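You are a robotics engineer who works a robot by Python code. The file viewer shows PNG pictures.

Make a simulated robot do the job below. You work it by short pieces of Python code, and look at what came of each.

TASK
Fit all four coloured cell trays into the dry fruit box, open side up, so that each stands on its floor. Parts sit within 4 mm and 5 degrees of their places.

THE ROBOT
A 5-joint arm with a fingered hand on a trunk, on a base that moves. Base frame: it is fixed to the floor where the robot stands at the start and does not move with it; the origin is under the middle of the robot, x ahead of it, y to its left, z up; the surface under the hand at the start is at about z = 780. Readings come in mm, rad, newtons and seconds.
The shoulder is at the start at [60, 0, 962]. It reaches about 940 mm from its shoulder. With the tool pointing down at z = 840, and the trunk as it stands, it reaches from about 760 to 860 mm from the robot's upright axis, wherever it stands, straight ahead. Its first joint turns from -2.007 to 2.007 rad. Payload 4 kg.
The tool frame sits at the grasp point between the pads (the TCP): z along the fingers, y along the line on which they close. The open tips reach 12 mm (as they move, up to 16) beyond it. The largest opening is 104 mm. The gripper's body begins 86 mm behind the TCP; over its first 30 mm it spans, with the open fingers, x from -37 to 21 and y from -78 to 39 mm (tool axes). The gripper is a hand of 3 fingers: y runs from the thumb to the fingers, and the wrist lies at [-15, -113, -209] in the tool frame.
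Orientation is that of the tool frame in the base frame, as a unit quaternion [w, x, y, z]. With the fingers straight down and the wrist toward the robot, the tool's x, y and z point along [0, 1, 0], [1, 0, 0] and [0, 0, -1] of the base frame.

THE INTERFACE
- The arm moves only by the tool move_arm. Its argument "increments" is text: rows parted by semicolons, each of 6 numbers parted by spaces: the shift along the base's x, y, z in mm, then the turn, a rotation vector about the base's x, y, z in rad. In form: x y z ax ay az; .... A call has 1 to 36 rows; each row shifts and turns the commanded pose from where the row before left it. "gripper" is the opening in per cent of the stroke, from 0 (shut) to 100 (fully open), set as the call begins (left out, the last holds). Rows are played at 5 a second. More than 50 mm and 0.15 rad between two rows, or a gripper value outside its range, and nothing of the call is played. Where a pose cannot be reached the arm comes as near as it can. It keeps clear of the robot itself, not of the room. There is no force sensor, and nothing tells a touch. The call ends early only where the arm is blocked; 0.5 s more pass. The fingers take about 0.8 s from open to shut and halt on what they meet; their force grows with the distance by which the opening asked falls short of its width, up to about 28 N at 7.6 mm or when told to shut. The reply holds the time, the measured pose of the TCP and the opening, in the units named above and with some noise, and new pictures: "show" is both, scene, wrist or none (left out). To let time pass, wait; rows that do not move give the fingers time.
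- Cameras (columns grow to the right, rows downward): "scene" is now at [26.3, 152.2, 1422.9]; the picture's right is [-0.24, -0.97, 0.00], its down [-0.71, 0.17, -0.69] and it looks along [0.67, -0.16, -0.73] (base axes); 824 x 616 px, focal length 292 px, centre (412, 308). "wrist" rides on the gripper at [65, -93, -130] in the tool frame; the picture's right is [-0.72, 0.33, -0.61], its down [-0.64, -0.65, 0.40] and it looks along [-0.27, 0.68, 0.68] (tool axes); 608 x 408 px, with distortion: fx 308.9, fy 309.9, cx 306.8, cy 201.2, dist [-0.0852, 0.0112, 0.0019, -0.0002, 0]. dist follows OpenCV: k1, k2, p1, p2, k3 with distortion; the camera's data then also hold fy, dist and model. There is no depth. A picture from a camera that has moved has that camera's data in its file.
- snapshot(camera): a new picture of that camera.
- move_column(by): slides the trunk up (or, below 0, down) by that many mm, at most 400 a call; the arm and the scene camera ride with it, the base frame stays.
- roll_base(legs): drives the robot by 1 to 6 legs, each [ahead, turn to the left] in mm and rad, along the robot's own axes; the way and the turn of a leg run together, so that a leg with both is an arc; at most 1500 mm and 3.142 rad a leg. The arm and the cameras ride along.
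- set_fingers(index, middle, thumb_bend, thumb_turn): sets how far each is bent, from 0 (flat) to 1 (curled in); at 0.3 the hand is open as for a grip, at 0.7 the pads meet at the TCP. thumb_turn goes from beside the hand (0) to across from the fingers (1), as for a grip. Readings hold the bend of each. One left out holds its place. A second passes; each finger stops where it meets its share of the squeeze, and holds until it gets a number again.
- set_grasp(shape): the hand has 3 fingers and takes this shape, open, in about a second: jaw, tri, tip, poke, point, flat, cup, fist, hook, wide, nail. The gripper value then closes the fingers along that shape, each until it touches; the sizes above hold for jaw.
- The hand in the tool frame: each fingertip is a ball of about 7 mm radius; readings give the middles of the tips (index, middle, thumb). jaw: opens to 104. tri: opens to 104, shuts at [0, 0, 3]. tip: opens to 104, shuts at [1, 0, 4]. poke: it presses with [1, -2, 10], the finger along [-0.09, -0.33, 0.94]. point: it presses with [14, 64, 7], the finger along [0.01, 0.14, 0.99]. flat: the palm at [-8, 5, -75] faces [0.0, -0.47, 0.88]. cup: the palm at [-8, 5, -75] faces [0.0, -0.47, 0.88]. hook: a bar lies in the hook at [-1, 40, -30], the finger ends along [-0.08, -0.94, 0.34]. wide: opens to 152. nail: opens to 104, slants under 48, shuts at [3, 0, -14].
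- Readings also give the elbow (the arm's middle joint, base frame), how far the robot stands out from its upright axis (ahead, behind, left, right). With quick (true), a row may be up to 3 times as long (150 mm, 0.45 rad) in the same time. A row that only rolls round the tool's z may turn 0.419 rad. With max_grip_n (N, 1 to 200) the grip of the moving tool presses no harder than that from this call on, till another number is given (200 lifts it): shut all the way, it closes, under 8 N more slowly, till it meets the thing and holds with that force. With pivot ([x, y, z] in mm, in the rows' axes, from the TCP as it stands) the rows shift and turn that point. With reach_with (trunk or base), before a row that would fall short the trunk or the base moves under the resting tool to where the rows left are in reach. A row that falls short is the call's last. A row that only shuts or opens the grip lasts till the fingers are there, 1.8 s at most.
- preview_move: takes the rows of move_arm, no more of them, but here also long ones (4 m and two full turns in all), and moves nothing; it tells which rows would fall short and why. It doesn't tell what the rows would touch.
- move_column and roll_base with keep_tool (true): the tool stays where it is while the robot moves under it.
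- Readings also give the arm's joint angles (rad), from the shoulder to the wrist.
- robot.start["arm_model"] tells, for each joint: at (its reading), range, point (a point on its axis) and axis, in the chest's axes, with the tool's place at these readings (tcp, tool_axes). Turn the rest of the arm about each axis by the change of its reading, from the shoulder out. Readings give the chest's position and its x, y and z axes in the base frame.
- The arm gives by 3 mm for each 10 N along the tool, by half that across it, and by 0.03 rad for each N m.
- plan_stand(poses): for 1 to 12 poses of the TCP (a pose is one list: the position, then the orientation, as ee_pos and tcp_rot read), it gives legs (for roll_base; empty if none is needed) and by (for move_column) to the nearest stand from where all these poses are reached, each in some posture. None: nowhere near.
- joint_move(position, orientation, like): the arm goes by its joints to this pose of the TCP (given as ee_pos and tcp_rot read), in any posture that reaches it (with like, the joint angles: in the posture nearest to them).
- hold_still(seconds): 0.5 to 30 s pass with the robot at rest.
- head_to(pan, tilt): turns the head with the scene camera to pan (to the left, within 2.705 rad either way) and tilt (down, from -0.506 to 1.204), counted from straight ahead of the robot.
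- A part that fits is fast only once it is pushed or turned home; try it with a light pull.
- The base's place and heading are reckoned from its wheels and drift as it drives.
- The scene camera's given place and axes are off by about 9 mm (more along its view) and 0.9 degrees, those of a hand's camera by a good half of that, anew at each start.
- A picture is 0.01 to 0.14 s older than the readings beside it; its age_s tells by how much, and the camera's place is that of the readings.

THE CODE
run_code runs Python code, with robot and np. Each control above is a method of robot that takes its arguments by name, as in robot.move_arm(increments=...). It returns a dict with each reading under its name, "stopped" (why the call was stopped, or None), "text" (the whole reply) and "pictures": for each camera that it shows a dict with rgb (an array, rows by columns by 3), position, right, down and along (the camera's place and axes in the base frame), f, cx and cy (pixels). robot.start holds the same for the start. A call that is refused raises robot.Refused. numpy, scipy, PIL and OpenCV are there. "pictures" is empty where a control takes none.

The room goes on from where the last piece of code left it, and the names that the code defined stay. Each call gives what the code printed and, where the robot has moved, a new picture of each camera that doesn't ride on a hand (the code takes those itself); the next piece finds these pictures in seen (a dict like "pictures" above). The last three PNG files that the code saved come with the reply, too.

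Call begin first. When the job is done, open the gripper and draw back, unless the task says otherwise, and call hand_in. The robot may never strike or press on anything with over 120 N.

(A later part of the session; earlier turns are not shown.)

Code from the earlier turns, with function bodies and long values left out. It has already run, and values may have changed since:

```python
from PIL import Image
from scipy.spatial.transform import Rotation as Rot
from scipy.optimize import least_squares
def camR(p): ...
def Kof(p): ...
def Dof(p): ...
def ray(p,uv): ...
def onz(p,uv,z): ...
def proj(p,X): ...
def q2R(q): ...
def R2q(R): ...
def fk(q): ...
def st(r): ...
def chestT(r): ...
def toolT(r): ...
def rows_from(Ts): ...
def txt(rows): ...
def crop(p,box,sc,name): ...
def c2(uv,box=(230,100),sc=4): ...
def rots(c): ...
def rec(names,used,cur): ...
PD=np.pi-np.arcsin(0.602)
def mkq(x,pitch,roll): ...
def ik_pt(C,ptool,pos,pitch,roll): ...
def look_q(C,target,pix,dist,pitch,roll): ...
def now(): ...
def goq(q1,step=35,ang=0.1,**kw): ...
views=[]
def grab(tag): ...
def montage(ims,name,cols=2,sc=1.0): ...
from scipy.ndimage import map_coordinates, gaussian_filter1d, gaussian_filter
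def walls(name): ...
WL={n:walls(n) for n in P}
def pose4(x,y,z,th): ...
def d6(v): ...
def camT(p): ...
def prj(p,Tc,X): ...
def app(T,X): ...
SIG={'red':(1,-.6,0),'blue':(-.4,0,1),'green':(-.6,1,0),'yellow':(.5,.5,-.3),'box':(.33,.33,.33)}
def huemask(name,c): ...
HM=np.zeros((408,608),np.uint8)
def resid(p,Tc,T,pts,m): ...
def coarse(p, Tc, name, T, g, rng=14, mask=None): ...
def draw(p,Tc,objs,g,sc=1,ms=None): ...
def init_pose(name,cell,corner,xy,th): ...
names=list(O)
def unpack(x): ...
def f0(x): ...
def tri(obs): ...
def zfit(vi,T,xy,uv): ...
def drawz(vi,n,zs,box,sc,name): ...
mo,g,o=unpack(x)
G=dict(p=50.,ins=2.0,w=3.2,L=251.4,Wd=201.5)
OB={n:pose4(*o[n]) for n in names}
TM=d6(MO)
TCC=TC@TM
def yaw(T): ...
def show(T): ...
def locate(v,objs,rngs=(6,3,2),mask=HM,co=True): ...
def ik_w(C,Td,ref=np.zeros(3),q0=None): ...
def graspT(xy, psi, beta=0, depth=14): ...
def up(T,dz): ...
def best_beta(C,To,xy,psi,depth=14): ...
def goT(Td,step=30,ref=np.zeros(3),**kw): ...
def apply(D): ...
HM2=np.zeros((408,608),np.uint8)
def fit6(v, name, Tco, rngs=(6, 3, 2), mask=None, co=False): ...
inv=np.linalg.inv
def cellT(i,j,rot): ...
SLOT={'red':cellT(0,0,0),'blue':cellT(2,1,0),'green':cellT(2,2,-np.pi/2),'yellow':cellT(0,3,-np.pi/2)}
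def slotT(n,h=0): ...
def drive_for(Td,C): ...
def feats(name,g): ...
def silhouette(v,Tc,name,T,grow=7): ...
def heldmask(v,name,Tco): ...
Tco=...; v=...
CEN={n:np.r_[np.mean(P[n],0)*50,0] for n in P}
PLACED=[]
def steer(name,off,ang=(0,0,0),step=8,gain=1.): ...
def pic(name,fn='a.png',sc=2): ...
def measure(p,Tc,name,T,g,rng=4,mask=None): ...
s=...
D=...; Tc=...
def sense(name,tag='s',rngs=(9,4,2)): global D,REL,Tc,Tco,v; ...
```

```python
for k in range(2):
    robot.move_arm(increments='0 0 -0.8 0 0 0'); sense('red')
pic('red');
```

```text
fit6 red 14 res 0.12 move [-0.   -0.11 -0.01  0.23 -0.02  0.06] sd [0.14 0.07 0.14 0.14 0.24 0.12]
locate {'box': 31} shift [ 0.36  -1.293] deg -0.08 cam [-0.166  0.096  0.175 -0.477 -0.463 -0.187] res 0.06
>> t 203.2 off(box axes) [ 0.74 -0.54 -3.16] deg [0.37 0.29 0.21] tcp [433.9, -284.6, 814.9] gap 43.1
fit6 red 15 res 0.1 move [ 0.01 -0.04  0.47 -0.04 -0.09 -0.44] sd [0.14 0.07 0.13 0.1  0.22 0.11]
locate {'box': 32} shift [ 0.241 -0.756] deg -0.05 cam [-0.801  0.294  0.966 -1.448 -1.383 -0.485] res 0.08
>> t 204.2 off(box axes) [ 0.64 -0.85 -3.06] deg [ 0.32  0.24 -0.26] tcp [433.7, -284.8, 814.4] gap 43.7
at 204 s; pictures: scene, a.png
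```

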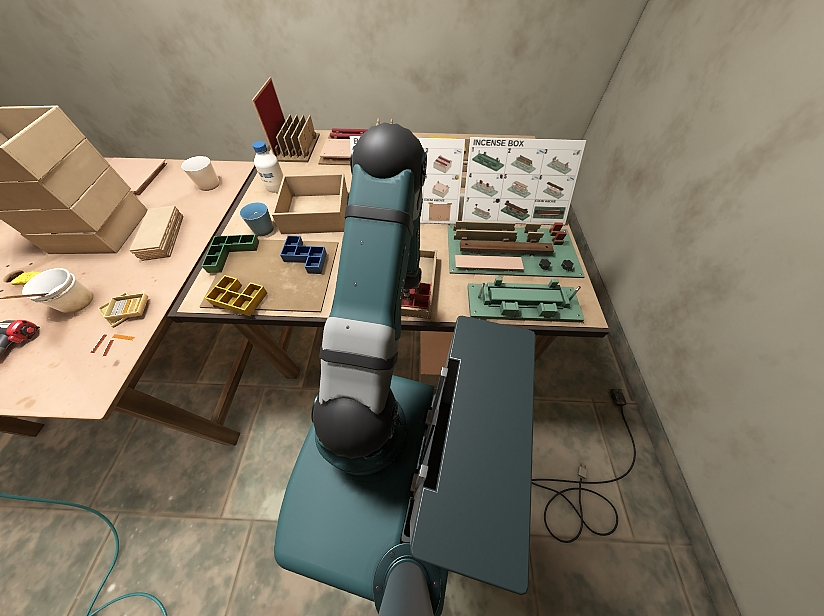

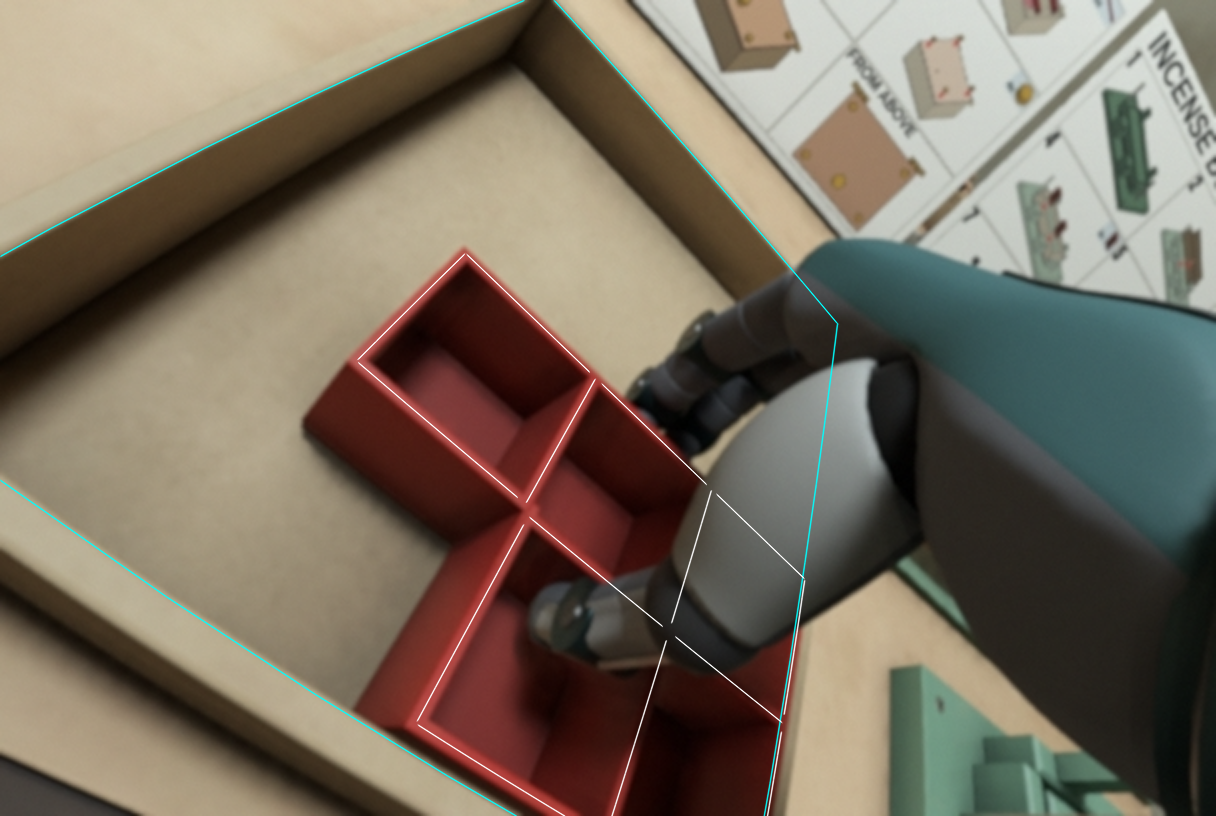

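```python
DZ=3.0
apply(D); OB['red']=slotT('red')
r=robot.move_arm(increments='0 0 0.8 0 0 0'); r=robot.move_arm(increments='0 0 0 0 0 0;0 0 0 0 0 0',gripper=62); print(r['finger_gap'])
r=robot.move_arm(increments='0 0 10 0 0 0;0 0 20 0 0 0;0 0 30 0 0 0;0 0 30 0 0 0')
PLACED=['red']
def survey(target,specs,objs,tag='sv',free=None,mask=None):
    # several views; fit each object's x,y,yaw (and z)
    r=now(); C=chestT(r); vs=[]
    for pitch,roll,pix,d in specs:
        q,ok=look_q(C,target,pix,d,pitch,roll); T=C@fk(q)
        if not ok or T[2,3]<880: print('skip',q,ok,T[:3,3]); continue
        goq(q); vs.append(grab(tag))
    return vs
def fitobjs(vs,objs,rngs=(5,3,2),mask=None):
    mask=HM2 if mask is None else mask
    z=np.zeros(4*len(objs)+6*len(vs)); no=4*len(objs); F={n:feats(n,G)[0] for n in objs}
    def To(z,i):
        n=objs[i]; c=CEN.get(n,np.zeros(3)); A=pose4(*c,0); a=z[4*i:4*i+4]; return OB[n]@A@pose4(*a)@inv(A)
    def Tv(z,k): return camT(vs[k])@TM@d6(z[no+6*k:no+6*k+6])
    for rg in rngs:
        M=[(k,i,measure(vs[k],Tv(z,k),n,To(z,i),G,rng=rg,mask=mask)) for k in range(len(vs)) for i,n in enumerate(objs)]
        def f(z):
            TV=[Tv(z,k) for k in range(len(vs))]; TO=[To(z,i) for i in range(len(objs))]; d=z[no:].reshape(-1,6); a=z[:no].reshape(-1,4)
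            return np.concatenate([resid(vs[k],TV[k],TO[i],F[objs[i]],m)/.25 for k,i,m in M]+[(d[:,:3]/.6).ravel(),(d[:,3:]/.0025).ravel(),(a/[20,20,1,.1]).ravel()])
        s=least_squares(f,z,loss='soft_l1',x_scale='jac'); z=s.x
    print('n',[(k,objs[i],len(m)) for k,i,m in M],'res',np.median(np.abs(s.fun))*.25)
    new={n:To(z,i) for i,n in enumerate(objs)}
    if 'box' in objs:
        B=new['box']
        for n in objs:
            if n in PLACED:
                S=up(B@SLOT[n],DZ); e=B[:3,:3].T@(app(new[n],CEN[n])[0]-app(S,CEN[n])[0]); print(n,'off',e.round(2),'yaw',np.degrees(yaw(inv(S)@new[n])).round(2))
    return new,[Tv(z,k) for k in range(len(vs))]
vs=survey(OB['box'][:3,3]+[-20,-10,0],[(np.pi,-.5,(160,190),290),(np.pi,-1.7,(160,190),290)],None)
new,TV=fitobjs(vs,['box','red']); print(show(new['box']),show(OB['box']))
montage([draw(a,b,new,G,1.5) for a,b in zip(vs,TV)],'m.png')
```

```text
65.5
n [(0, 'box', 52), (0, 'red', 30), (1, 'box', 52), (1, 'red', 29)] res 0.15343978075332232
red off [ 0.12 -1.07 -2.26] yaw -0.18
[ 486.545 -256.731  823.226    0.       0.      -4.353] [ 484.296 -259.112  822.4      0.       0.      -4.42 ]
at 215 s; pictures: scene, m.png
```

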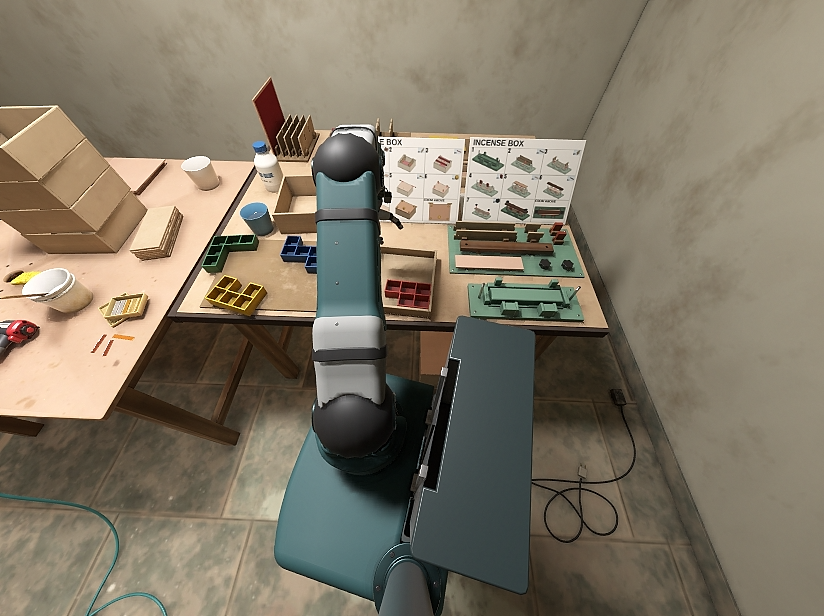

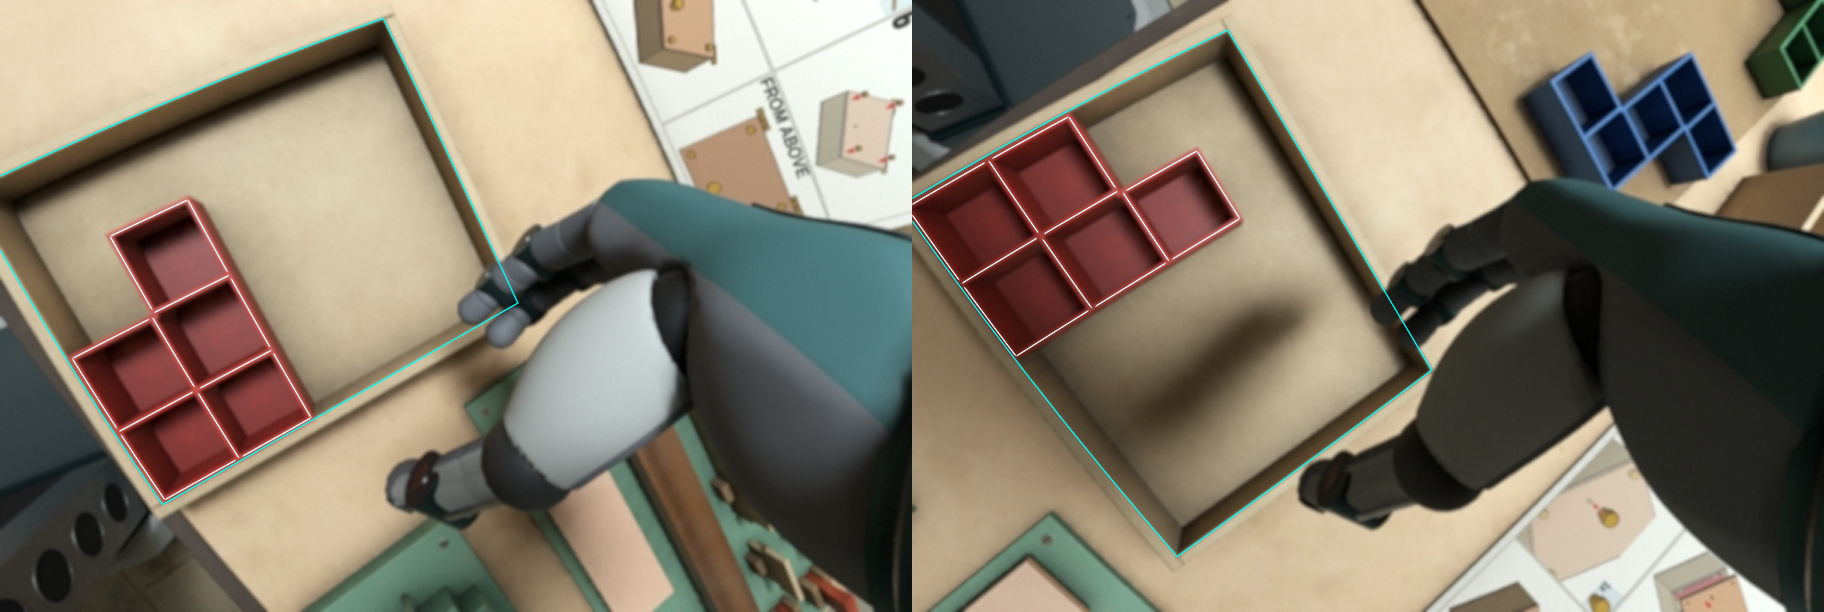

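```python
for i,vv in enumerate(views): print(i,vv['tag'],vv['r']['ee_pos'],vv['r']['robot x, y, heading'][1],end=' | ')
for n in ('box','red'): OB[n]=new[n]
SNAP=dict(OB)
W={n:pose4(*unpack(s.x[:30])[2][n]) for n in names} if len(s.x)>100 else None
W0o={n:pose4(*o[n]) for n in names}
def boxmask(vv,Tc,objs,base):
    m=base.copy()
    for n,T in objs.items():
        if n!='box': m|=silhouette(vv,Tc,n,T,grow=5)
    return m
```

```text
0 box [453.9, -333.5, 976.9] -0.8 | 1 box [382.4, -274.3, 976.6] -0.8 | 2 box [551.2, -305.1, 977.0] -0.8 | 3 box [581.0, -207.7, 977.8] -0.8 | 4 red [485.1, 182.9, 939.1] -0.8 | 5 red [418.1, 51.0, 942.6] -0.8 | 6 red [344.6, 64.7, 939.3] -0.8 | 7 blue [512.4, 75.7, 938.2] -0.8 | 8 blue [588.4, 58.2, 942.7] -0.8 | 9 blue [660.2, 180.5, 938.2] -0.8 | 10 green [610.6, 360.1, 944.4] -0.8 | 11 green [538.3, 339.4, 937.1] -0.8 | 12 yellow [348.2, 225.3, 939.0] -0.8 | 13 yellow [422.7, 245.3, 942.6] -0.8 | 14 yellow [426.4, 389.0, 937.5] -0.8 | 15 box [377.5, -258.5, 970.6] -0.8 | 16 box [422.3, -238.2, 972.0] -0.8 | 17 box [529.0, -163.0, 926.5] -0.8 | 18 box [483.1, -340.3, 916.8] -0.8 | 19 pre [439.5, 113.6, 884.7] 34.8 | 20 pre [440.5, 101.3, 849.5] 34.8 | 21 pre [442.7, 102.4, 812.2] 34.8 | 22 closed [442.7, 102.4, 811.9] 34.8 | 23 lift [440.0, 103.0, 844.7] 34.8 | 24 moved [369.8, -223.2, 920.7] -295.6 | 25 side [462.6, -367.6, 901.3] -295.6 | 26 hover [437.5, -282.6, 877.3] -295.6 | 27 hover [437.5, -282.6, 877.3] -295.6 | 28 hover [437.5, -282.6, 877.3] -295.6 | 29 hover [437.5, -282.6, 877.3] -295.6 | 30 s [437.5, -282.6, 877.3] -295.6 | 31 s [439.6, -279.5, 861.4] -295.6 | 32 s [439.7, -279.8, 854.0] -295.6 | 33 s [439.7, -279.8, 854.0] -295.6 | 34 s [435.6, -280.9, 837.5] -295.6 | 35 s [436.2, -280.0, 822.7] -295.6 | 36 s [436.2, -280.0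, 822.7] -295.6 | 37 s [433.0, -284.1, 820.1] -295.6 | 38 s [433.1, -284.7, 818.7] -295.6 | 39 s [432.7, -285.4, 816.4] -295.6 | 40 s [432.6, -283.3, 815.7] -295.6 | 41 s [433.9, -285.2, 815.1] -295.6 | 42 s [433.9, -284.6, 814.9] -295.6 | 43 s [433.7, -284.8, 814.4] -295.6 | 44 sv [524.2, -345.3, 952.0] -295.6 | 45 sv [546.8, -219.1, 951.2] -295.6 |
at 215 s; pictures: none, as the robot has not moved
```

```python
sel=[(i,0,names) for i in range(19)]+[(i,1,['red','blue','yellow','green']) for i in (19,20,21)]+[(i,2,['box']) for i in (24,25,28,31,32,34,35,39,43)]+[(i,2,['box','red2']) for i in (44,45)]
Wd0={n:W0o[n].copy() for n in names}
for n in names: Wd0[n][2,3]=825.7 if n!='box' else 822.4
D2=OB['box']@inv(Wd0['box']); D2[2,3]=0; Wd0['red2']=inv(D2)@OB['red']
D1=pose4(0,0,0,0)
_OB=OB; OB=dict(Wd0); D1,_=locate(views[19],['red','blue','yellow']); OB=_OB
on=list(Wd0); nv=len(sel); base=lambda n:n.rstrip('2')
held={}
Tt=Tco.copy()
import io,contextlib
with contextlib.redirect_stdout(io.StringIO()):
    for i in range(24,44): held[i]=fit6(views[i],'red',Tt)
def unp(z):
    Tm=TM@d6(z[:6]); A=pose4(480,0,0,0); Ds=[np.eye(4),A@pose4(z[6],z[7],0,z[8])@inv(A)@D1,A@pose4(z[9],z[10],0,z[11])@inv(A)@D2]
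    ob={n:Wd0[n]@pose4(*z[12+4*k:16+4*k]) for k,n in enumerate(on)}; d=z[36:].reshape(-1,6)
    return Tm,Ds,ob,d
CT=[camT(a) for a in views]
z=np.zeros(36+6*nv); F={n:feats(base(n),G)[0] for n in on}
for rg in (8,3,2):
    Tm,Ds,ob,d=unp(z); MM=[]
    for k,(i,st_,ns_) in enumerate(sel):
        Tv=CT[i]@Tm@d6(d[k]); mk=HM if i<19 else (heldmask(views[i],'red',held[i]) if i in held else HM2)
        for n in ns_:
            mk2=boxmask(views[i],Tv,{'red':Ds[st_]@ob['red2']},mk) if (n=='box' and i>=44) else mk
            m=measure(views[i],Tv,base(n),Ds[st_]@ob[n],G,rng=rg if i>=19 else min(rg,3),mask=mk2)
            if len(m)>4: MM.append((k,n,m))
    def fb(z):
        Tm,Ds,ob,d=unp(z); TV=[CT[sel[k][0]]@Tm@d6(d[k]) for k in range(nv)]
        return np.concatenate([resid(views[sel[k][0]],TV[k],Ds[sel[k][1]]@ob[n],F[n],m)/.25 for k,n,m in MM]+[z[:3]/5,z[3:6]/.01,(d[:,:3]/.5).ravel(),(d[:,3:]/.002).ravel()])
    sb=least_squares(fb,z,loss='soft_l1',x_scale='jac',max_nfev=8); z=sb.x
    print(np.median(np.abs(sb.fun))*.25,z[:6]*[1,1,1,1e3,1e3,1e3])
Tm,Ds,ob,d=unp(z); print(np.sqrt(np.diag(inv(sb.jac.T@sb.jac)))[:6])
for n in on: print(n,show(ob[n]))
print('red2 in slot',show(inv(ob['box']@SLOT['red'])@ob['red2']))
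print(np.c_[[a[0] for a in sel],d*[1,1,1,1e3,1e3,1e3]][19:].round(2))
```

```text
locate {'red': 20, 'blue': 17, 'yellow': 10} shift [  2.021 -12.021] deg -1.41 cam [-0.165  0.103  0.181 -2.351 -0.741 -1.136] res 0.08
0.1284225996267211 [-0.018 -0.04   0.018  0.068 -0.061 -0.05 ]
0.07706305038636671 [-0.017 -0.047  0.008 -0.02  -0.045 -0.038]
0.07071033228899232 [-0.014 -0.069 -0.005 -0.134 -0.062 -0.023]
[0.349 0.192 0.824 0.001 0.001 0.001]
box [ 492.481 -245.178  822.46     0.       0.      -3.245]
green [524.685 327.067 825.592   0.      0.      8.07 ]
yellow [346.847 248.097 825.721   0.      0.    -14.165]
red [391.195  66.543 825.587   0.      0.      1.486]
blue [531.249  70.202 825.724   0.      0.      1.492]
red2 [ 388.276 -315.386  824.609    0.       0.      -3.478]
red2 in slot [-0.064 -0.994  2.15   0.     0.    -0.233]
[[19.   -0.15  0.08  0.11 -1.98 -0.53 -0.33]
 [20.    0.09 -0.15 -0.13 -1.5  -0.39 -0.77]
 [21.    0.11  1.13 -0.13 -1.31  1.72 -0.35]
 [24.   -0.25 -0.49  0.38  1.06 -2.23 -0.29]
 [25.   -0.24 -0.01 -0.37  0.6  -1.77 -0.34]
 [28.   -1.31 -0.66  0.67  0.39 -3.29  1.67]
 [31.   -0.84 -0.49  0.7   1.   -2.54 -0.08]
 [32.   -0.48 -0.98  0.37  1.33 -0.82  2.12]
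 [34.   -0.45 -0.3  -0.23 -0.75 -1.2   0.81]
 [35.   -0.03 -0.2   0.16 -0.45 -0.29  0.96]
 [39.   -0.69 -0.61 -0.26  1.3  -1.1   0.39]
 [43.   -0.39 -1.05  0.92 -2.14 -2.99 -0.91]
 [44.    0.74 -0.13  0.07  0.25  1.32 -0.08]
 [45.    0.69 -0.03  0.54 -0.5   2.24 -0.33]]
at 215 s; pictures: none, as the robot has not moved
```

```python
DZ=2.2
s_=least_squares(lambda h:np.r_[prj(views[32],np.eye(4),app(held[32],[-24.5,74.5,-h[0]]))[0]-(np.array([345,729])+.5)/2+.5,prj(views[32],np.eye(4),app(held[32],[25.5,124.5,-h[0]]))[0]-(np.array([300,427])+.5)/2+.5],[35.]); print(s_.x,s_.fun)
G['h']=35.
for n in ('box','green','yellow','blue'): OB[n]=Ds[2]@ob[n]
OB['red']=Ds[2]@ob['red2']
_locate_old=locate
def locate(v,objs,rngs=(6,3,2),mask=HM,co=False,sp=.8,sa=.003):
    Tc=camT(v)@TM; c0=np.mean([OB[n][:3,3] for n in objs],0); z=np.zeros(9)
    def DD(z):
        A=pose4(c0[0],c0[1],0,0); return A@pose4(z[0],z[1],0,z[2])@np.linalg.inv(A)
    if co:
        n=objs[0]; sh=coarse(v,Tc,n,OB[n],G,rng=18); pts=feats(n,G)[0]; u=prj(v,Tc,app(OB[n],pts)); ok=(u[:,0]>0)&(u[:,0]<400)&(u[:,1]>0)&(u[:,1]<408)
        z[:3]=least_squares(lambda a:np.r_[(prj(v,Tc,app(DD(a)@OB[n],pts))-u-sh)[ok].ravel(),a[2]*300],np.zeros(3)).x
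    for rg in rngs:
        ms={n:measure(v,Tc@d6(z[3:]),n,DD(z)@OB[n],G,rng=rg,mask=mask if n!='box' else boxmask(v,Tc@d6(z[3:]),{k:DD(z)@OB[k] for k in PLACED},mask)) for n in objs}; F={n:feats(n,G)[0] for n in objs}
        f=lambda z:np.concatenate([resid(v,Tc@d6(z[3:]),DD(z)@OB[n],F[n],ms[n])/.25 for n in objs]+[z[3:6]/sp,z[6:]/sa,z[:2]/50,[z[2]/.1]])
        s=least_squares(f,z,loss='soft_l1',x_scale='jac'); z=s.x
    print('locate',{n:len(m) for n,m in ms.items()},'shift',z[:2].round(2),'deg',np.degrees(z[2]).round(2),'cam',(z[3:]*[1,1,1,1e3,1e3,1e3]).round(1),'res',(np.median(np.abs(s.fun))*.25).round(2))
    return DD(z),Tc@d6(z[3:])
r=now(); C=chestT(r)
GR=graspT((50,50),0,0)
d,sol,cp=drive_for(OB['blue']@GR,C); print(d,sol,cp)
q,ok=ik_pt(C,np.zeros(3),np.array([450,-230,960.]),PD,0); r=goq(q,gripper=68)
r=robot.roll_base(legs=[[d,0]]); st(r)
C=chestT(r); b=best_beta(C,OB['blue'],(50,50),0); GR=graspT((50,50),0,b); print(np.degrees(b))
r=goT(up(OB['blue']@GR,80))
v=grab('pre'); D,Tc=locate(v,['blue','green'],mask=HM2,co=True)
Image.fromarray(draw(v,Tc,{n:D@T for n,T in OB.items()},G,2)).save('a.png')
```

```text
[32.982] [-0.967  1.007 -1.196 -1.841]
331.12969551448356 (array([ 1.355,  0.899,  0.   ,  1.878,  0.   , -0.282, -0.   ]), True, array([-0., -0.])) [   4.574   30.745 1160.8  ]
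{'time': 222.3, 'stopped': None, 'ee_pos': [521.7, 99.3, 959.8], 'tcp_rot': [0.002, 0.714, 0.7, 0.001], 'finger_gap': 70.6, 'joint angles': [1.384, 0.426, 0.0, 2.18, 0.0, -0.115, -0.005], 'robot x, y, heading': [6.0, 35.4, 1.362], 'chest position': [7.5, 35.7, 1160.9]}
-0.3228101913136862
locate {'blue': 23, 'green': 4} shift [0.3  4.09] deg 0.05 cam [ 0.2 -0.1 -0.2 -1.2 -0.4 -0.8] res 0.06
at 225 s; pictures: scene, a.png
```

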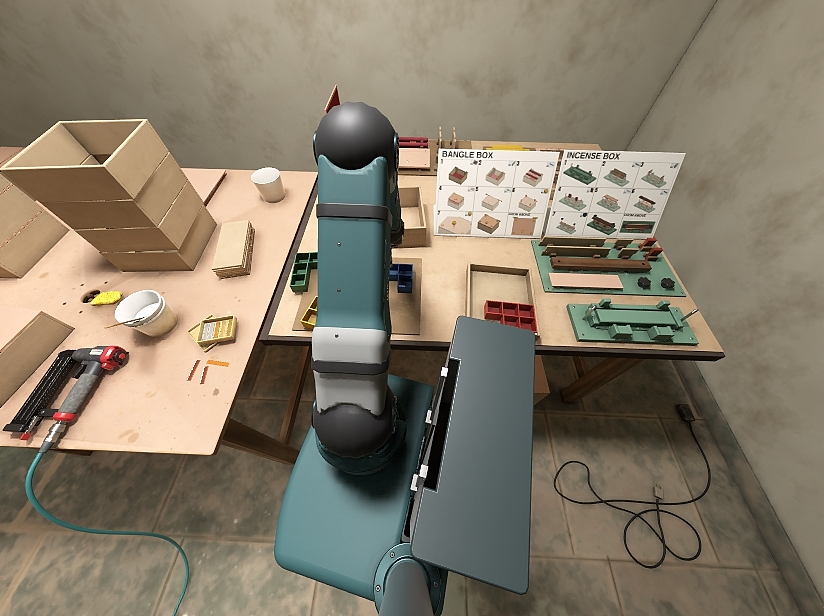

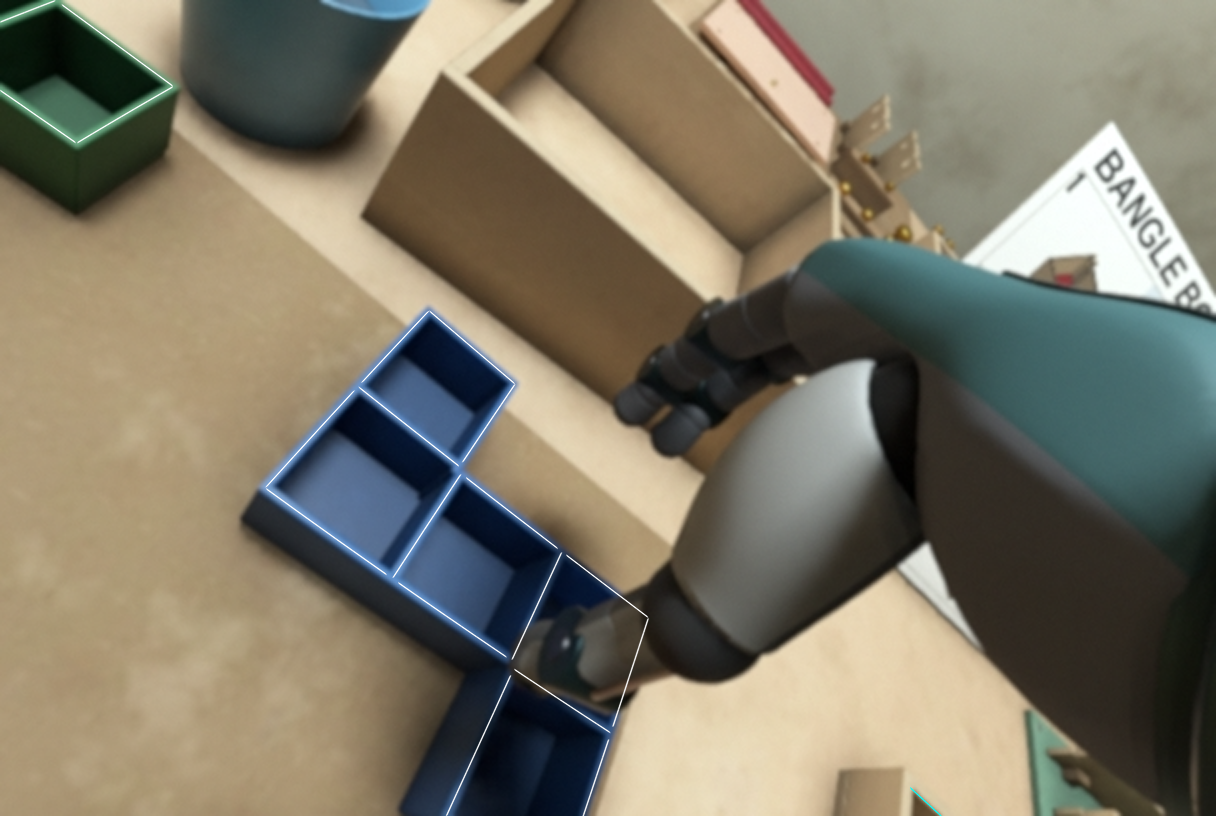

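```python
G['h']=34.
def descend(name,xy,psi,others=(),depth=15):
    global GR,v,D,Tc,Tco
    r=now(); C=chestT(r); b=best_beta(C,OB[name],xy,psi,depth); GR=graspT(xy,psi,b,depth); print('beta',np.degrees(b))
    goT(up(OB[name]@GR,36))
    v=grab('pre'); D,Tc=locate(v,[name,*others],mask=HM2); apply(D)
    print('tool in tray',show(inv(OB[name])@Tc@inv(TCC)),show(GR)); im1=draw(v,Tc,OB,G,1.5)
    goT(OB[name]@GR,step=10)
    v=grab('pre'); D,Tc=locate(v,[name,*others],mask=HM2); apply(D)
    print('tool in tray',show(inv(OB[name])@Tc@inv(TCC)),show(GR))
    Tco=fit6(v,name,inv(Tc)@OB[name])
    montage([im1,draw(v,Tc,OB,G,1.5)],'m.png')
def close_lift(name,force=16):
    global v,Tco
    r=robot.move_arm(increments='0 0 0 0 0 0',gripper=0,max_grip_n=force); print(r['finger_gap'],r['bend'],r['fingertips'])
    v=grab('closed'); Tco=fit6(v,name,Tco,rngs=(8,3,2)); im1=draw(v,np.eye(4),{name:Tco},G,1.5)
    print('tray in world',show(camT(v)@TM@Tco))
    r=robot.move_arm(increments='0 0 5 0 0 0;0 0 10 0 0 0;0 0 15 0 0 0')
    v=grab('lift'); Tco=fit6(v,name,Tco,rngs=(8,3,2)); print('tray in world',show(camT(v)@TM@Tco)); print(v['r']['finger_gap'],v['r']['fingertips'])
    montage([im1,draw(v,np.eye(4),{name:Tco},G,1.5)],'m2.png')
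apply(D)
descend('blue',(50,49),0,['green'])
e=(inv(OB['blue'])@Tc@inv(TCC))[:3,3]-GR[:3,3]
if np.abs(e).max()<2.5: close_lift('blue')
```

```text
beta -0.2638253993832601
locate {'blue': 19, 'green': 1} shift [0.03 0.55] deg 0.06 cam [-0.2  0.2  0.3 -1.5  0.4 -1.6] res 0.09
tool in tray [  48.949   51.428   23.323 -179.82     0.159   89.762] [ 50.     50.216 -11.506 180.      0.264  90.   ]
locate {'blue': 18, 'green': 0} shift [ 0.38 -0.78] deg -0.04 cam [-0.2  0.1  0.2 -2.4 -1.2 -1.1] res 0.08
tool in tray [  49.435   51.556  -12.615 -179.837    0.092   89.783] [ 50.     50.216 -11.506 180.      0.264  90.   ]
fit6 blue 18 res 0.17 move [ 0.01 -0.   -0.01 -0.01 -0.05  0.  ] sd [0.15 0.06 0.14 0.16 0.14 0.11]
44.9 [0.53, 0.53, 0.52, 1.0] [[5.9, 29.2, 4.4], [-11.5, 29.5, 4.1], [-0.1, -29.8, 3.0]]
fit6 blue 18 res 0.18 move [-0.74  0.06  0.39 -0.06 -0.08  0.39] sd [0.15 0.06 0.14 0.16 0.14 0.11]
tray in world [531.643  60.071 826.158  -0.029  -0.266   0.811]
fit6 blue 18 res 0.14 move [-0.11 -0.02  0.04  0.15 -0.08  0.08] sd [0.15 0.06 0.15 0.15 0.14 0.09]
tray in world [531.663  59.193 856.881   0.12   -0.466   0.901]
43.4 [[5.5, 28.1, 4.1], [-11.3, 27.9, 3.8], [-0.1, -29.8, 3.0]]
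at 234 s; pictures: scene, m.png, m2.png
```

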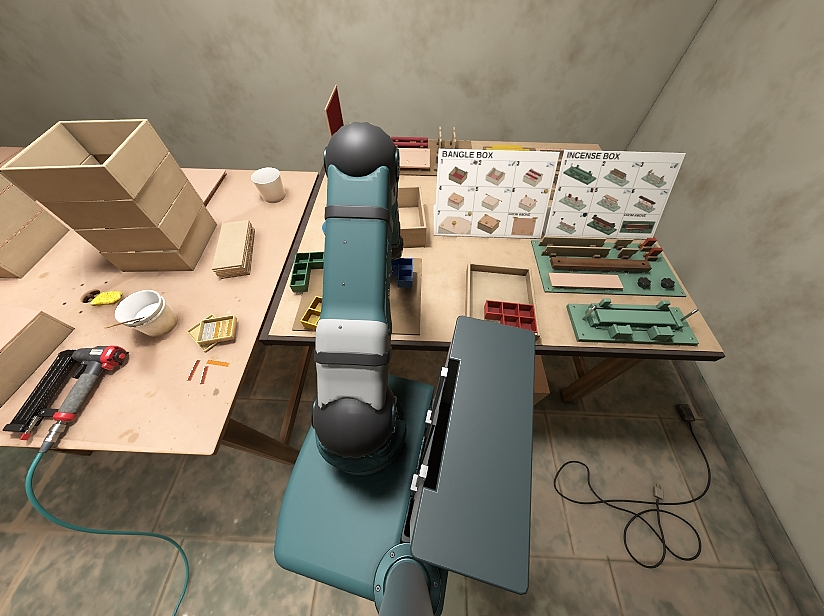

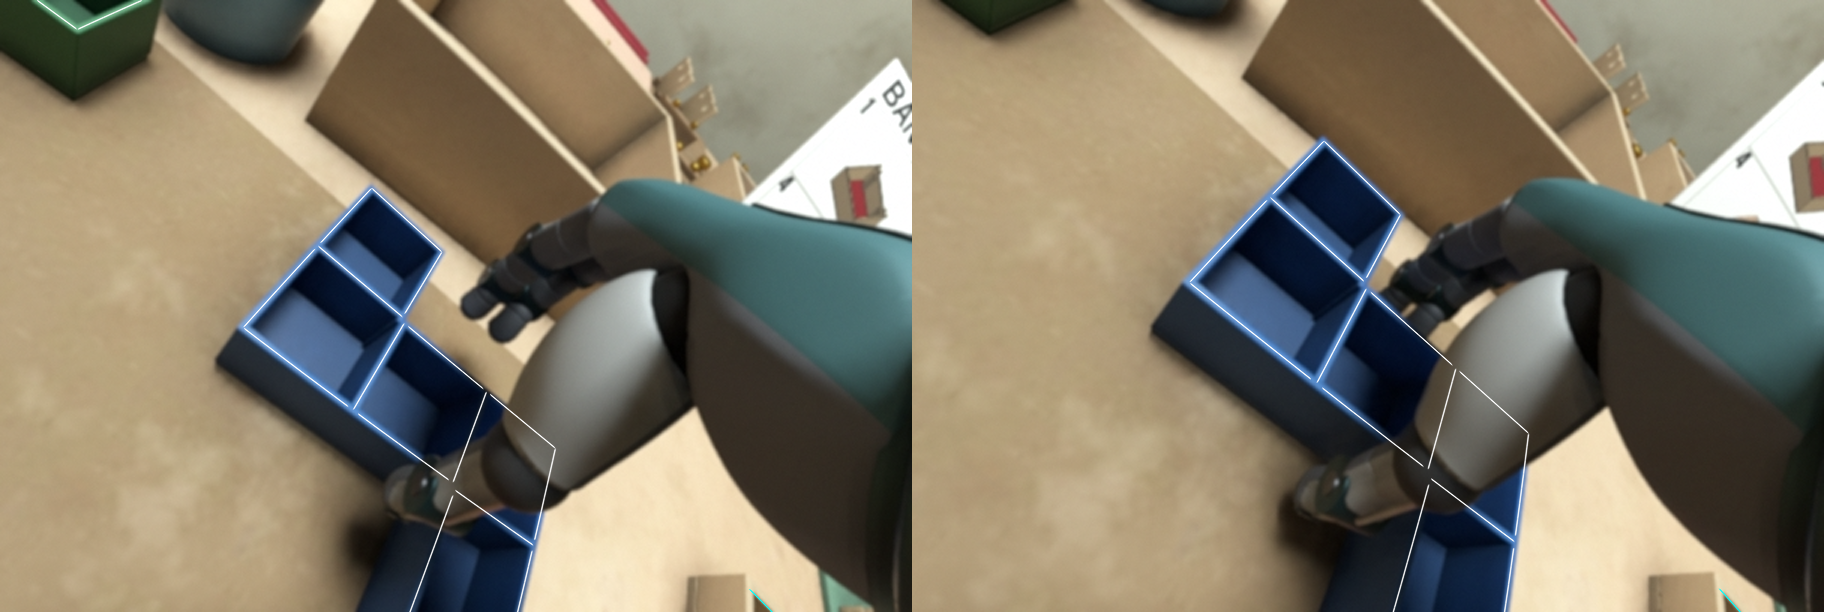

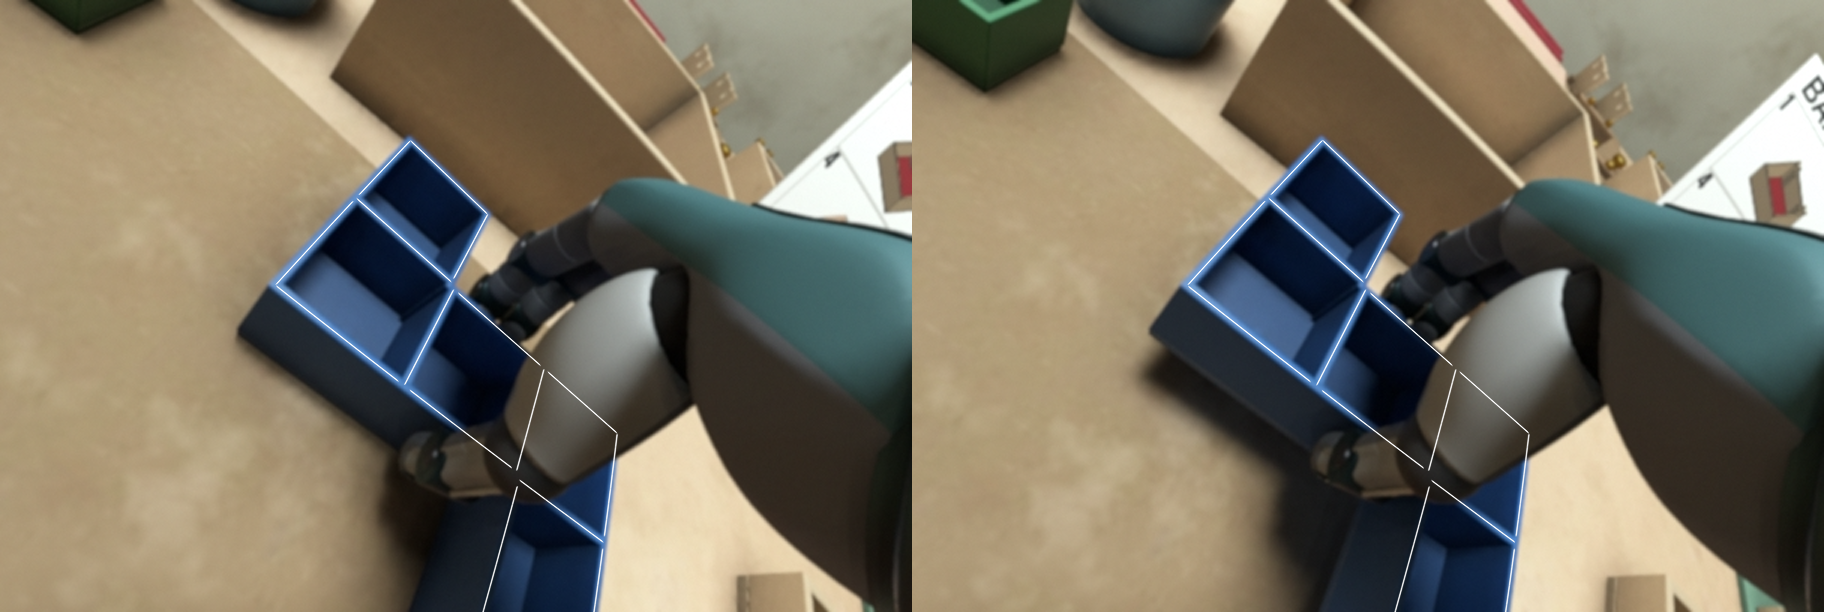

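```python
r=robot.move_arm(increments='0 0 25 0 0 0;0 0 25 0 0 0;0 0 25 0 0 0')
v=grab('lift'); Tco=fit6(v,'blue',Tco); H=TCC@Tco
C=chestT(v['r']); d,sol,cp=drive_for(slotT('blue',40)@inv(H),C); print(d,sol,cp)
r=robot.roll_base(legs=[[d,0]]); st(r)
v=grab('moved'); Tco=fit6(v,'blue',Tco,rngs=(8,3,2)); H=TCC@Tco
r=goT(slotT('blue',62)@inv(H))
sense('blue',rngs=(12,5,2)); pic('blue');
```

```text
fit6 blue 18 res 0.08 move [-0.32  0.01  0.27 -0.02  0.14 -0.85] sd [0.15 0.07 0.14 0.15 0.14 0.1 ]
-304.6391688362734 (array([ 1.437,  0.84 ,  0.   ,  1.833,  0.   , -0.173, -0.004]), True, array([-0.,  0.])) [ -56.265 -260.868 1162.1  ]
{'time': 238.4, 'stopped': None, 'ee_pos': [513.6, -195.1, 917.6], 'tcp_rot': [0.002, 0.704, 0.71, -0.001], 'finger_gap': 42.7, 'joint angles': [1.36, 0.635, 0.0, 1.962, 0.0, -0.103, -0.005], 'robot x, y, heading': [-56.6, -267.6, 1.365], 'chest position': [-58.4, -269.5, 1160.8]}
fit6 blue 18 res 0.35 move [-0.04 -0.07  0.08  0.13 -0.14  0.1 ] sd [0.19 0.08 0.17 0.16 0.19 0.11]
fit6 blue 17 res 0.25 move [ 0.18  0.03 -0.15 -0.    0.23  0.1 ] sd [0.26 0.07 0.17 0.16 0.14 0.12]
locate {'box': 6, 'red': 1} shift [-1.94 -4.23] deg 0.12 cam [-0. -0. -0.  0. -0.  0.] res 0.0
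>> t 241.6 off(box axes) [ 1.5   4.14 61.42] deg [0.64 0.16 0.03] tcp [538.5, -232.3, 873.0] gap 42.7
at 242 s; pictures: scene, a.png
```

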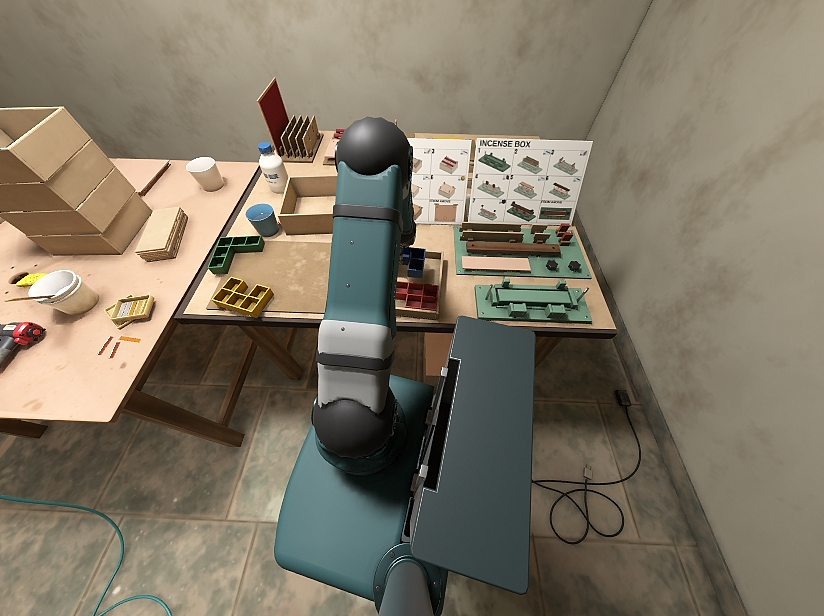

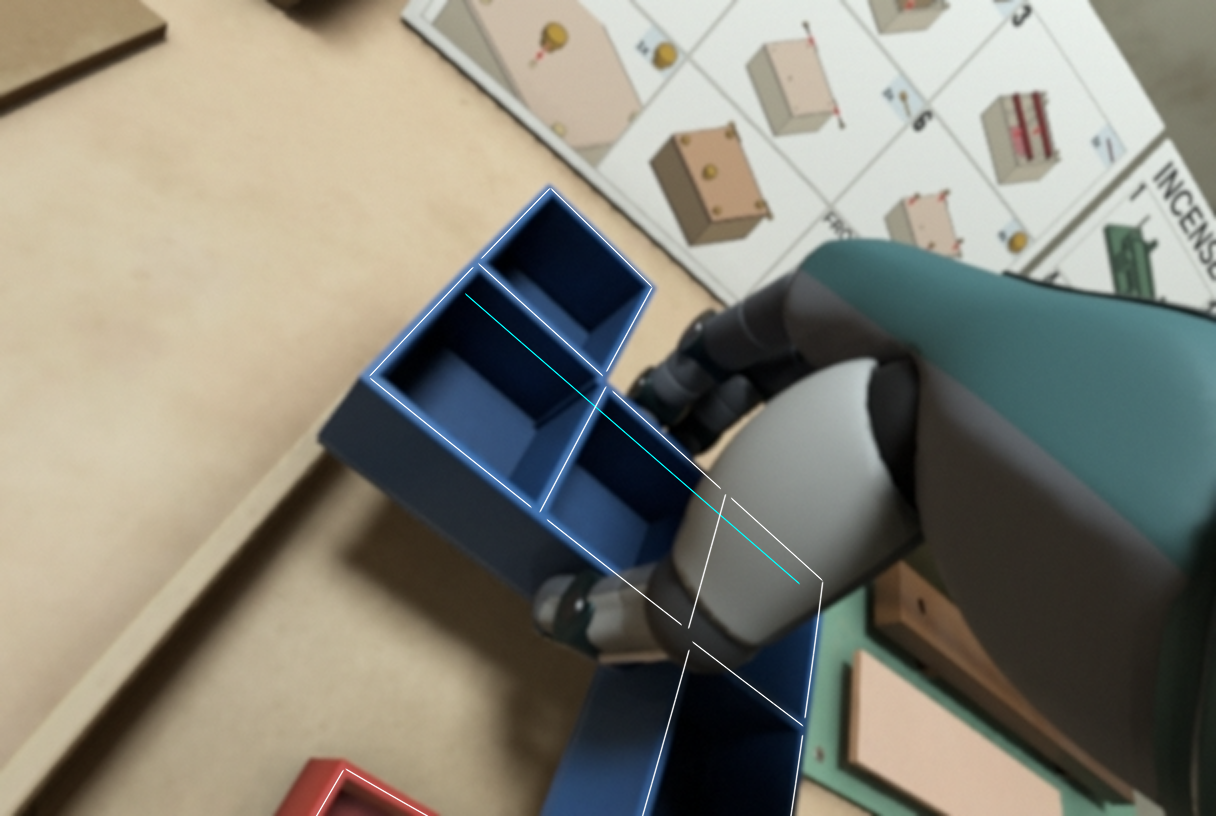

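```python
_feats2=feats
def feats(name,g):
    if name=='box': return _feats2(name,g)
    pts=[];ns=[]
    for m,d,outer in WL[name]:
        t=np.array([-d[1],d[0]])
        for s in (-.3,-.15,0,.15,.3): pts.append(np.r_[(m+t*s)*g['p']-d*g['ins']*outer,0]); ns.append(np.r_[d,0])
    return np.array(pts),np.array(ns)
def measure_tray(p,Tc,name,T,g,rng=4,mask=None):
    pts,ns=feats(name,g); img=p['rgb'].astype(float); S=img@np.array(SIG[name]); H,W=S.shape; out=[]
    tt=np.c_[-ns[:,1],ns[:,0],ns[:,2]]; U=[prj(p,Tc,app(T,a)) for a in (pts,pts+tt*3.3,pts-tt*3.3,pts+ns)]
    for k in range(len(pts)):
        uv=np.array([u[k] for u in U])
        if (uv<-900).any(): continue
        u0=uv[0]; tv=uv[1]-uv[2]; hl=np.linalg.norm(tv)/2; tv/=2*hl; nv=np.array([-tv[1],tv[0]]); sc=(uv[3]-u0)@nv
        if sc<0: nv=-nv; sc=-sc
        w=g['w']*sc; ext=np.abs(nv)*(w/2+2)+np.abs(tv)*hl*.7
        if not(ext[0]<u0[0]<W-1-ext[0] and ext[1]<u0[1]<H-1-ext[1]): continue
        if mask is not None and mask[int(u0[1]),int(u0[0])]: continue
        ts=np.arange(-(rng+w/2+4),rng+w/2+4.01,.25); al=np.linspace(-hl,hl,9)
        Q=u0+ts[:,None,None]*nv+al[None,:,None]*tv
        pr=map_coordinates(S,[Q[...,1],Q[...,0]],order=1,mode='nearest').mean(1); gr=gaussian_filter1d(pr,2,order=1)*4
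        def pk(a,i):
            if 0<i<len(a)-1 and a[i-1]-2*a[i]+a[i+1]<0: return ts[i]+.25*np.clip(.5*(a[i-1]-a[i+1])/(a[i-1]-2*a[i]+a[i+1]),-1,1)
            return ts[i]
        we=max(w,2.4); h=int(round(we/2/.25)); idx=np.where(np.abs(ts)<=rng)[0]
        a=gr[idx-h];b=-gr[idx+h]; scx=np.minimum(a,b)*2+(a+b)*.5; i=idx[scx.argmax()]
        lo=max(i-h-4,0); i1=lo+gr[lo:i-h+5].argmax(); i2=i+h-4+(-gr[i+h-4:i+h+5]).argmax()
        if min(gr[i1],-gr[i2])<3: continue
        e1,e2=pk(gr,i1),pk(-gr,i2); t0=(e1+e2)/2; c=u0+nv*t0
        if abs(e2-e1-max(w+.2,2.8))>1.2: continue
        col=img[int(np.clip(round(c[1]),0,H-1)),int(np.clip(round(c[0]),0,W-1))]
        if not huemask(name,col): continue
        out.append((k,*c,*nv,(e2-e1)/sc))
    return np.array(out).reshape(-1,6)
_measure3=measure
def measure(p,Tc,name,T,g,rng=4,mask=None):
    return _measure3(p,Tc,name,T,g,rng,mask) if name=='box' else measure_tray(p,Tc,name,T,g,rng,mask)
apply(D); sense('blue'); im1=pic('blue',None,1.5)
H=TCC@Tco; Td=slotT('blue',62)@inv(H); Td[0,3]-=70; goT(Td)
sense('blue'); im2=pic('blue',None,1.5); montage([im1,im2],'m.png')
```

```text
fit6 blue 34 res 0.2 move [-0.19 -0.01  0.    0.12  0.2  -0.12] sd [0.11 0.04 0.1  0.1  0.14 0.06]
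locate {'box': 6, 'red': 2} shift [-0.   -0.07] deg 0.0 cam [-0. -0. -0.  0. -0.  0.] res 0.0
>> t 242.1 off(box axes) [ 1.1   4.26 61.54] deg [ 0.75  0.36 -0.09] tcp [538.4, -232.2, 873.1] gap 42.7
fit6 blue 38 res 0.19 move [-0.12 -0.18  0.01 -0.09 -0.03  1.11] sd [0.11 0.04 0.1  0.11 0.14 0.07]
locate {'box': 9, 'red': 10} shift [-0.47  0.64] deg 0.06 cam [-0.2  0.1  0.2  0.3 -0.6  0.6] res 0.06
>> t 244.7 off(box axes) [-69.56  -6.72  64.85] deg [0.09 0.06 0.81] tcp [467.1, -237.8, 875.6] gap 42.9
at 245 s; pictures: scene, m.png
```

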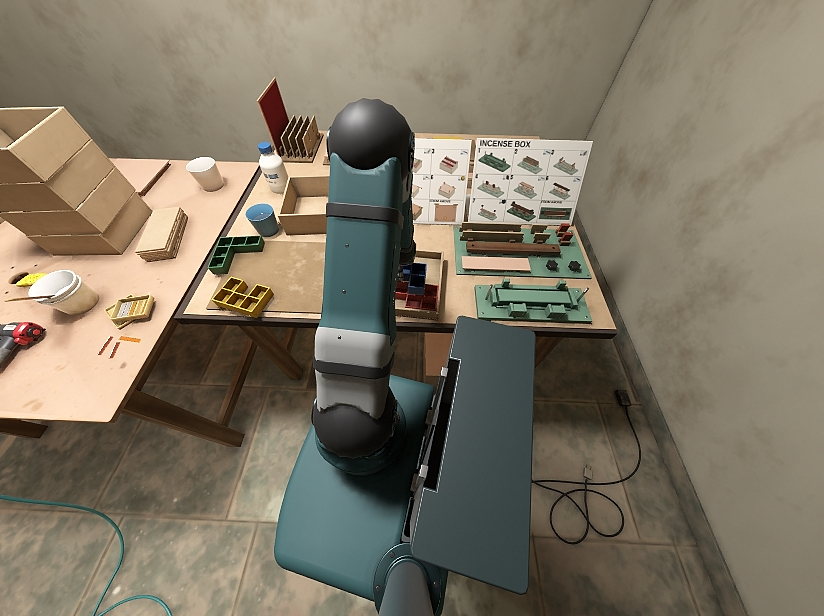

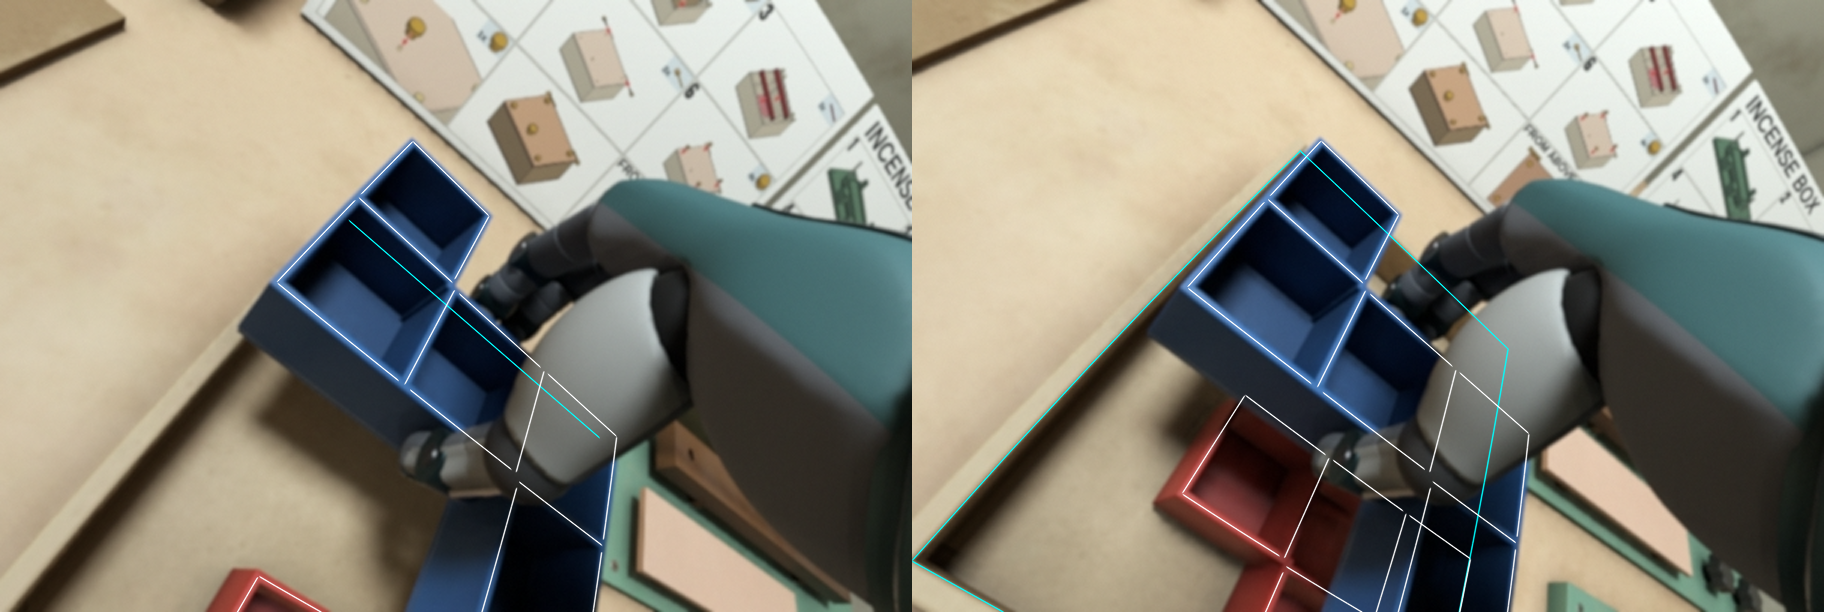

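```python
apply(D); D=np.eye(4); sense('blue')
steer('blue',(0.2,-2.5,44),step=8); sense('blue'); steer('blue',(0.2,-2.5,37),step=3); sense('blue'); steer('blue',(0.2,-2.5,36.5),step=3); sense('blue'); pic('blue');
```

```text
fit6 blue 37 res 0.15 move [-0.03  0.01  0.06 -0.05  0.02 -0.02] sd [0.1  0.04 0.1  0.11 0.13 0.07]
locate {'box': 9, 'red': 10} shift [-0.1   0.08] deg -0.02 cam [-0.2  0.1  0.3  0.2 -0.7  0.6] res 0.06
>> t 245.2 off(box axes) [-69.64  -6.71  64.92] deg [0.04 0.09 0.8 ] tcp [467.1, -237.8, 875.6] gap 42.9
steer d [ 69.94  -1.   -20.9 ] left tilt [ 0.92 -0.06]
fit6 blue 34 res 0.2 move [ 0.17  0.55 -0.11  0.31  0.13 -1.32] sd [0.11 0.05 0.11 0.1  0.14 0.07]
locate {'box': 6, 'red': 3} shift [ 0.81 -0.77] deg -0.05 cam [ 0.3 -0.2 -0.4  0.   0.2 -0.1] res 0.03
>> t 248.1 off(box axes) [-0.19 -0.83 42.86] deg [ 1.17 -0.   -1.22] tcp [538.1, -237.0, 854.3] gap 42.9
steer d [ 0.27 -1.35 -5.87] left tilt [ 0.22 -0.02]
fit6 blue 35 res 0.18 move [-0.05 -0.    0.08 -0.02  0.06  0.09] sd [0.11 0.04 0.1  0.1  0.14 0.07]
locate {'box': 5, 'red': 3} shift [0.95 0.11] deg -0.11 cam [ 0.6 -0.4 -0.7  0.   0.2 -0.1] res 0.05
>> t 249.4 off(box axes) [ 0.4  -2.59 37.33] deg [ 0.48  0.52 -0.25] tcp [538.2, -239.9, 848.5] gap 42.9
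steer d [-0.39  0.18 -0.82] left tilt [ 0.31 -0.02]
fit6 blue 35 res 0.2 move [ 0.04 -0.01 -0.05 -0.01 -0.   -0.  ] sd [0.11 0.04 0.1  0.1  0.14 0.07]
locate {'box': 5, 'red': 3} shift [ 0.8  -0.16] deg 0.02 cam [-0.1  0.1  0.1  0.  -0.1  0. ] res 0.02
>> t 250.3 off(box axes) [ 0.84 -3.   37.17] deg [ 0.04 -0.14  0.19] tcp [538.5, -240.1, 848.0] gap 42.9
at 250 s; pictures: scene, a.png
```

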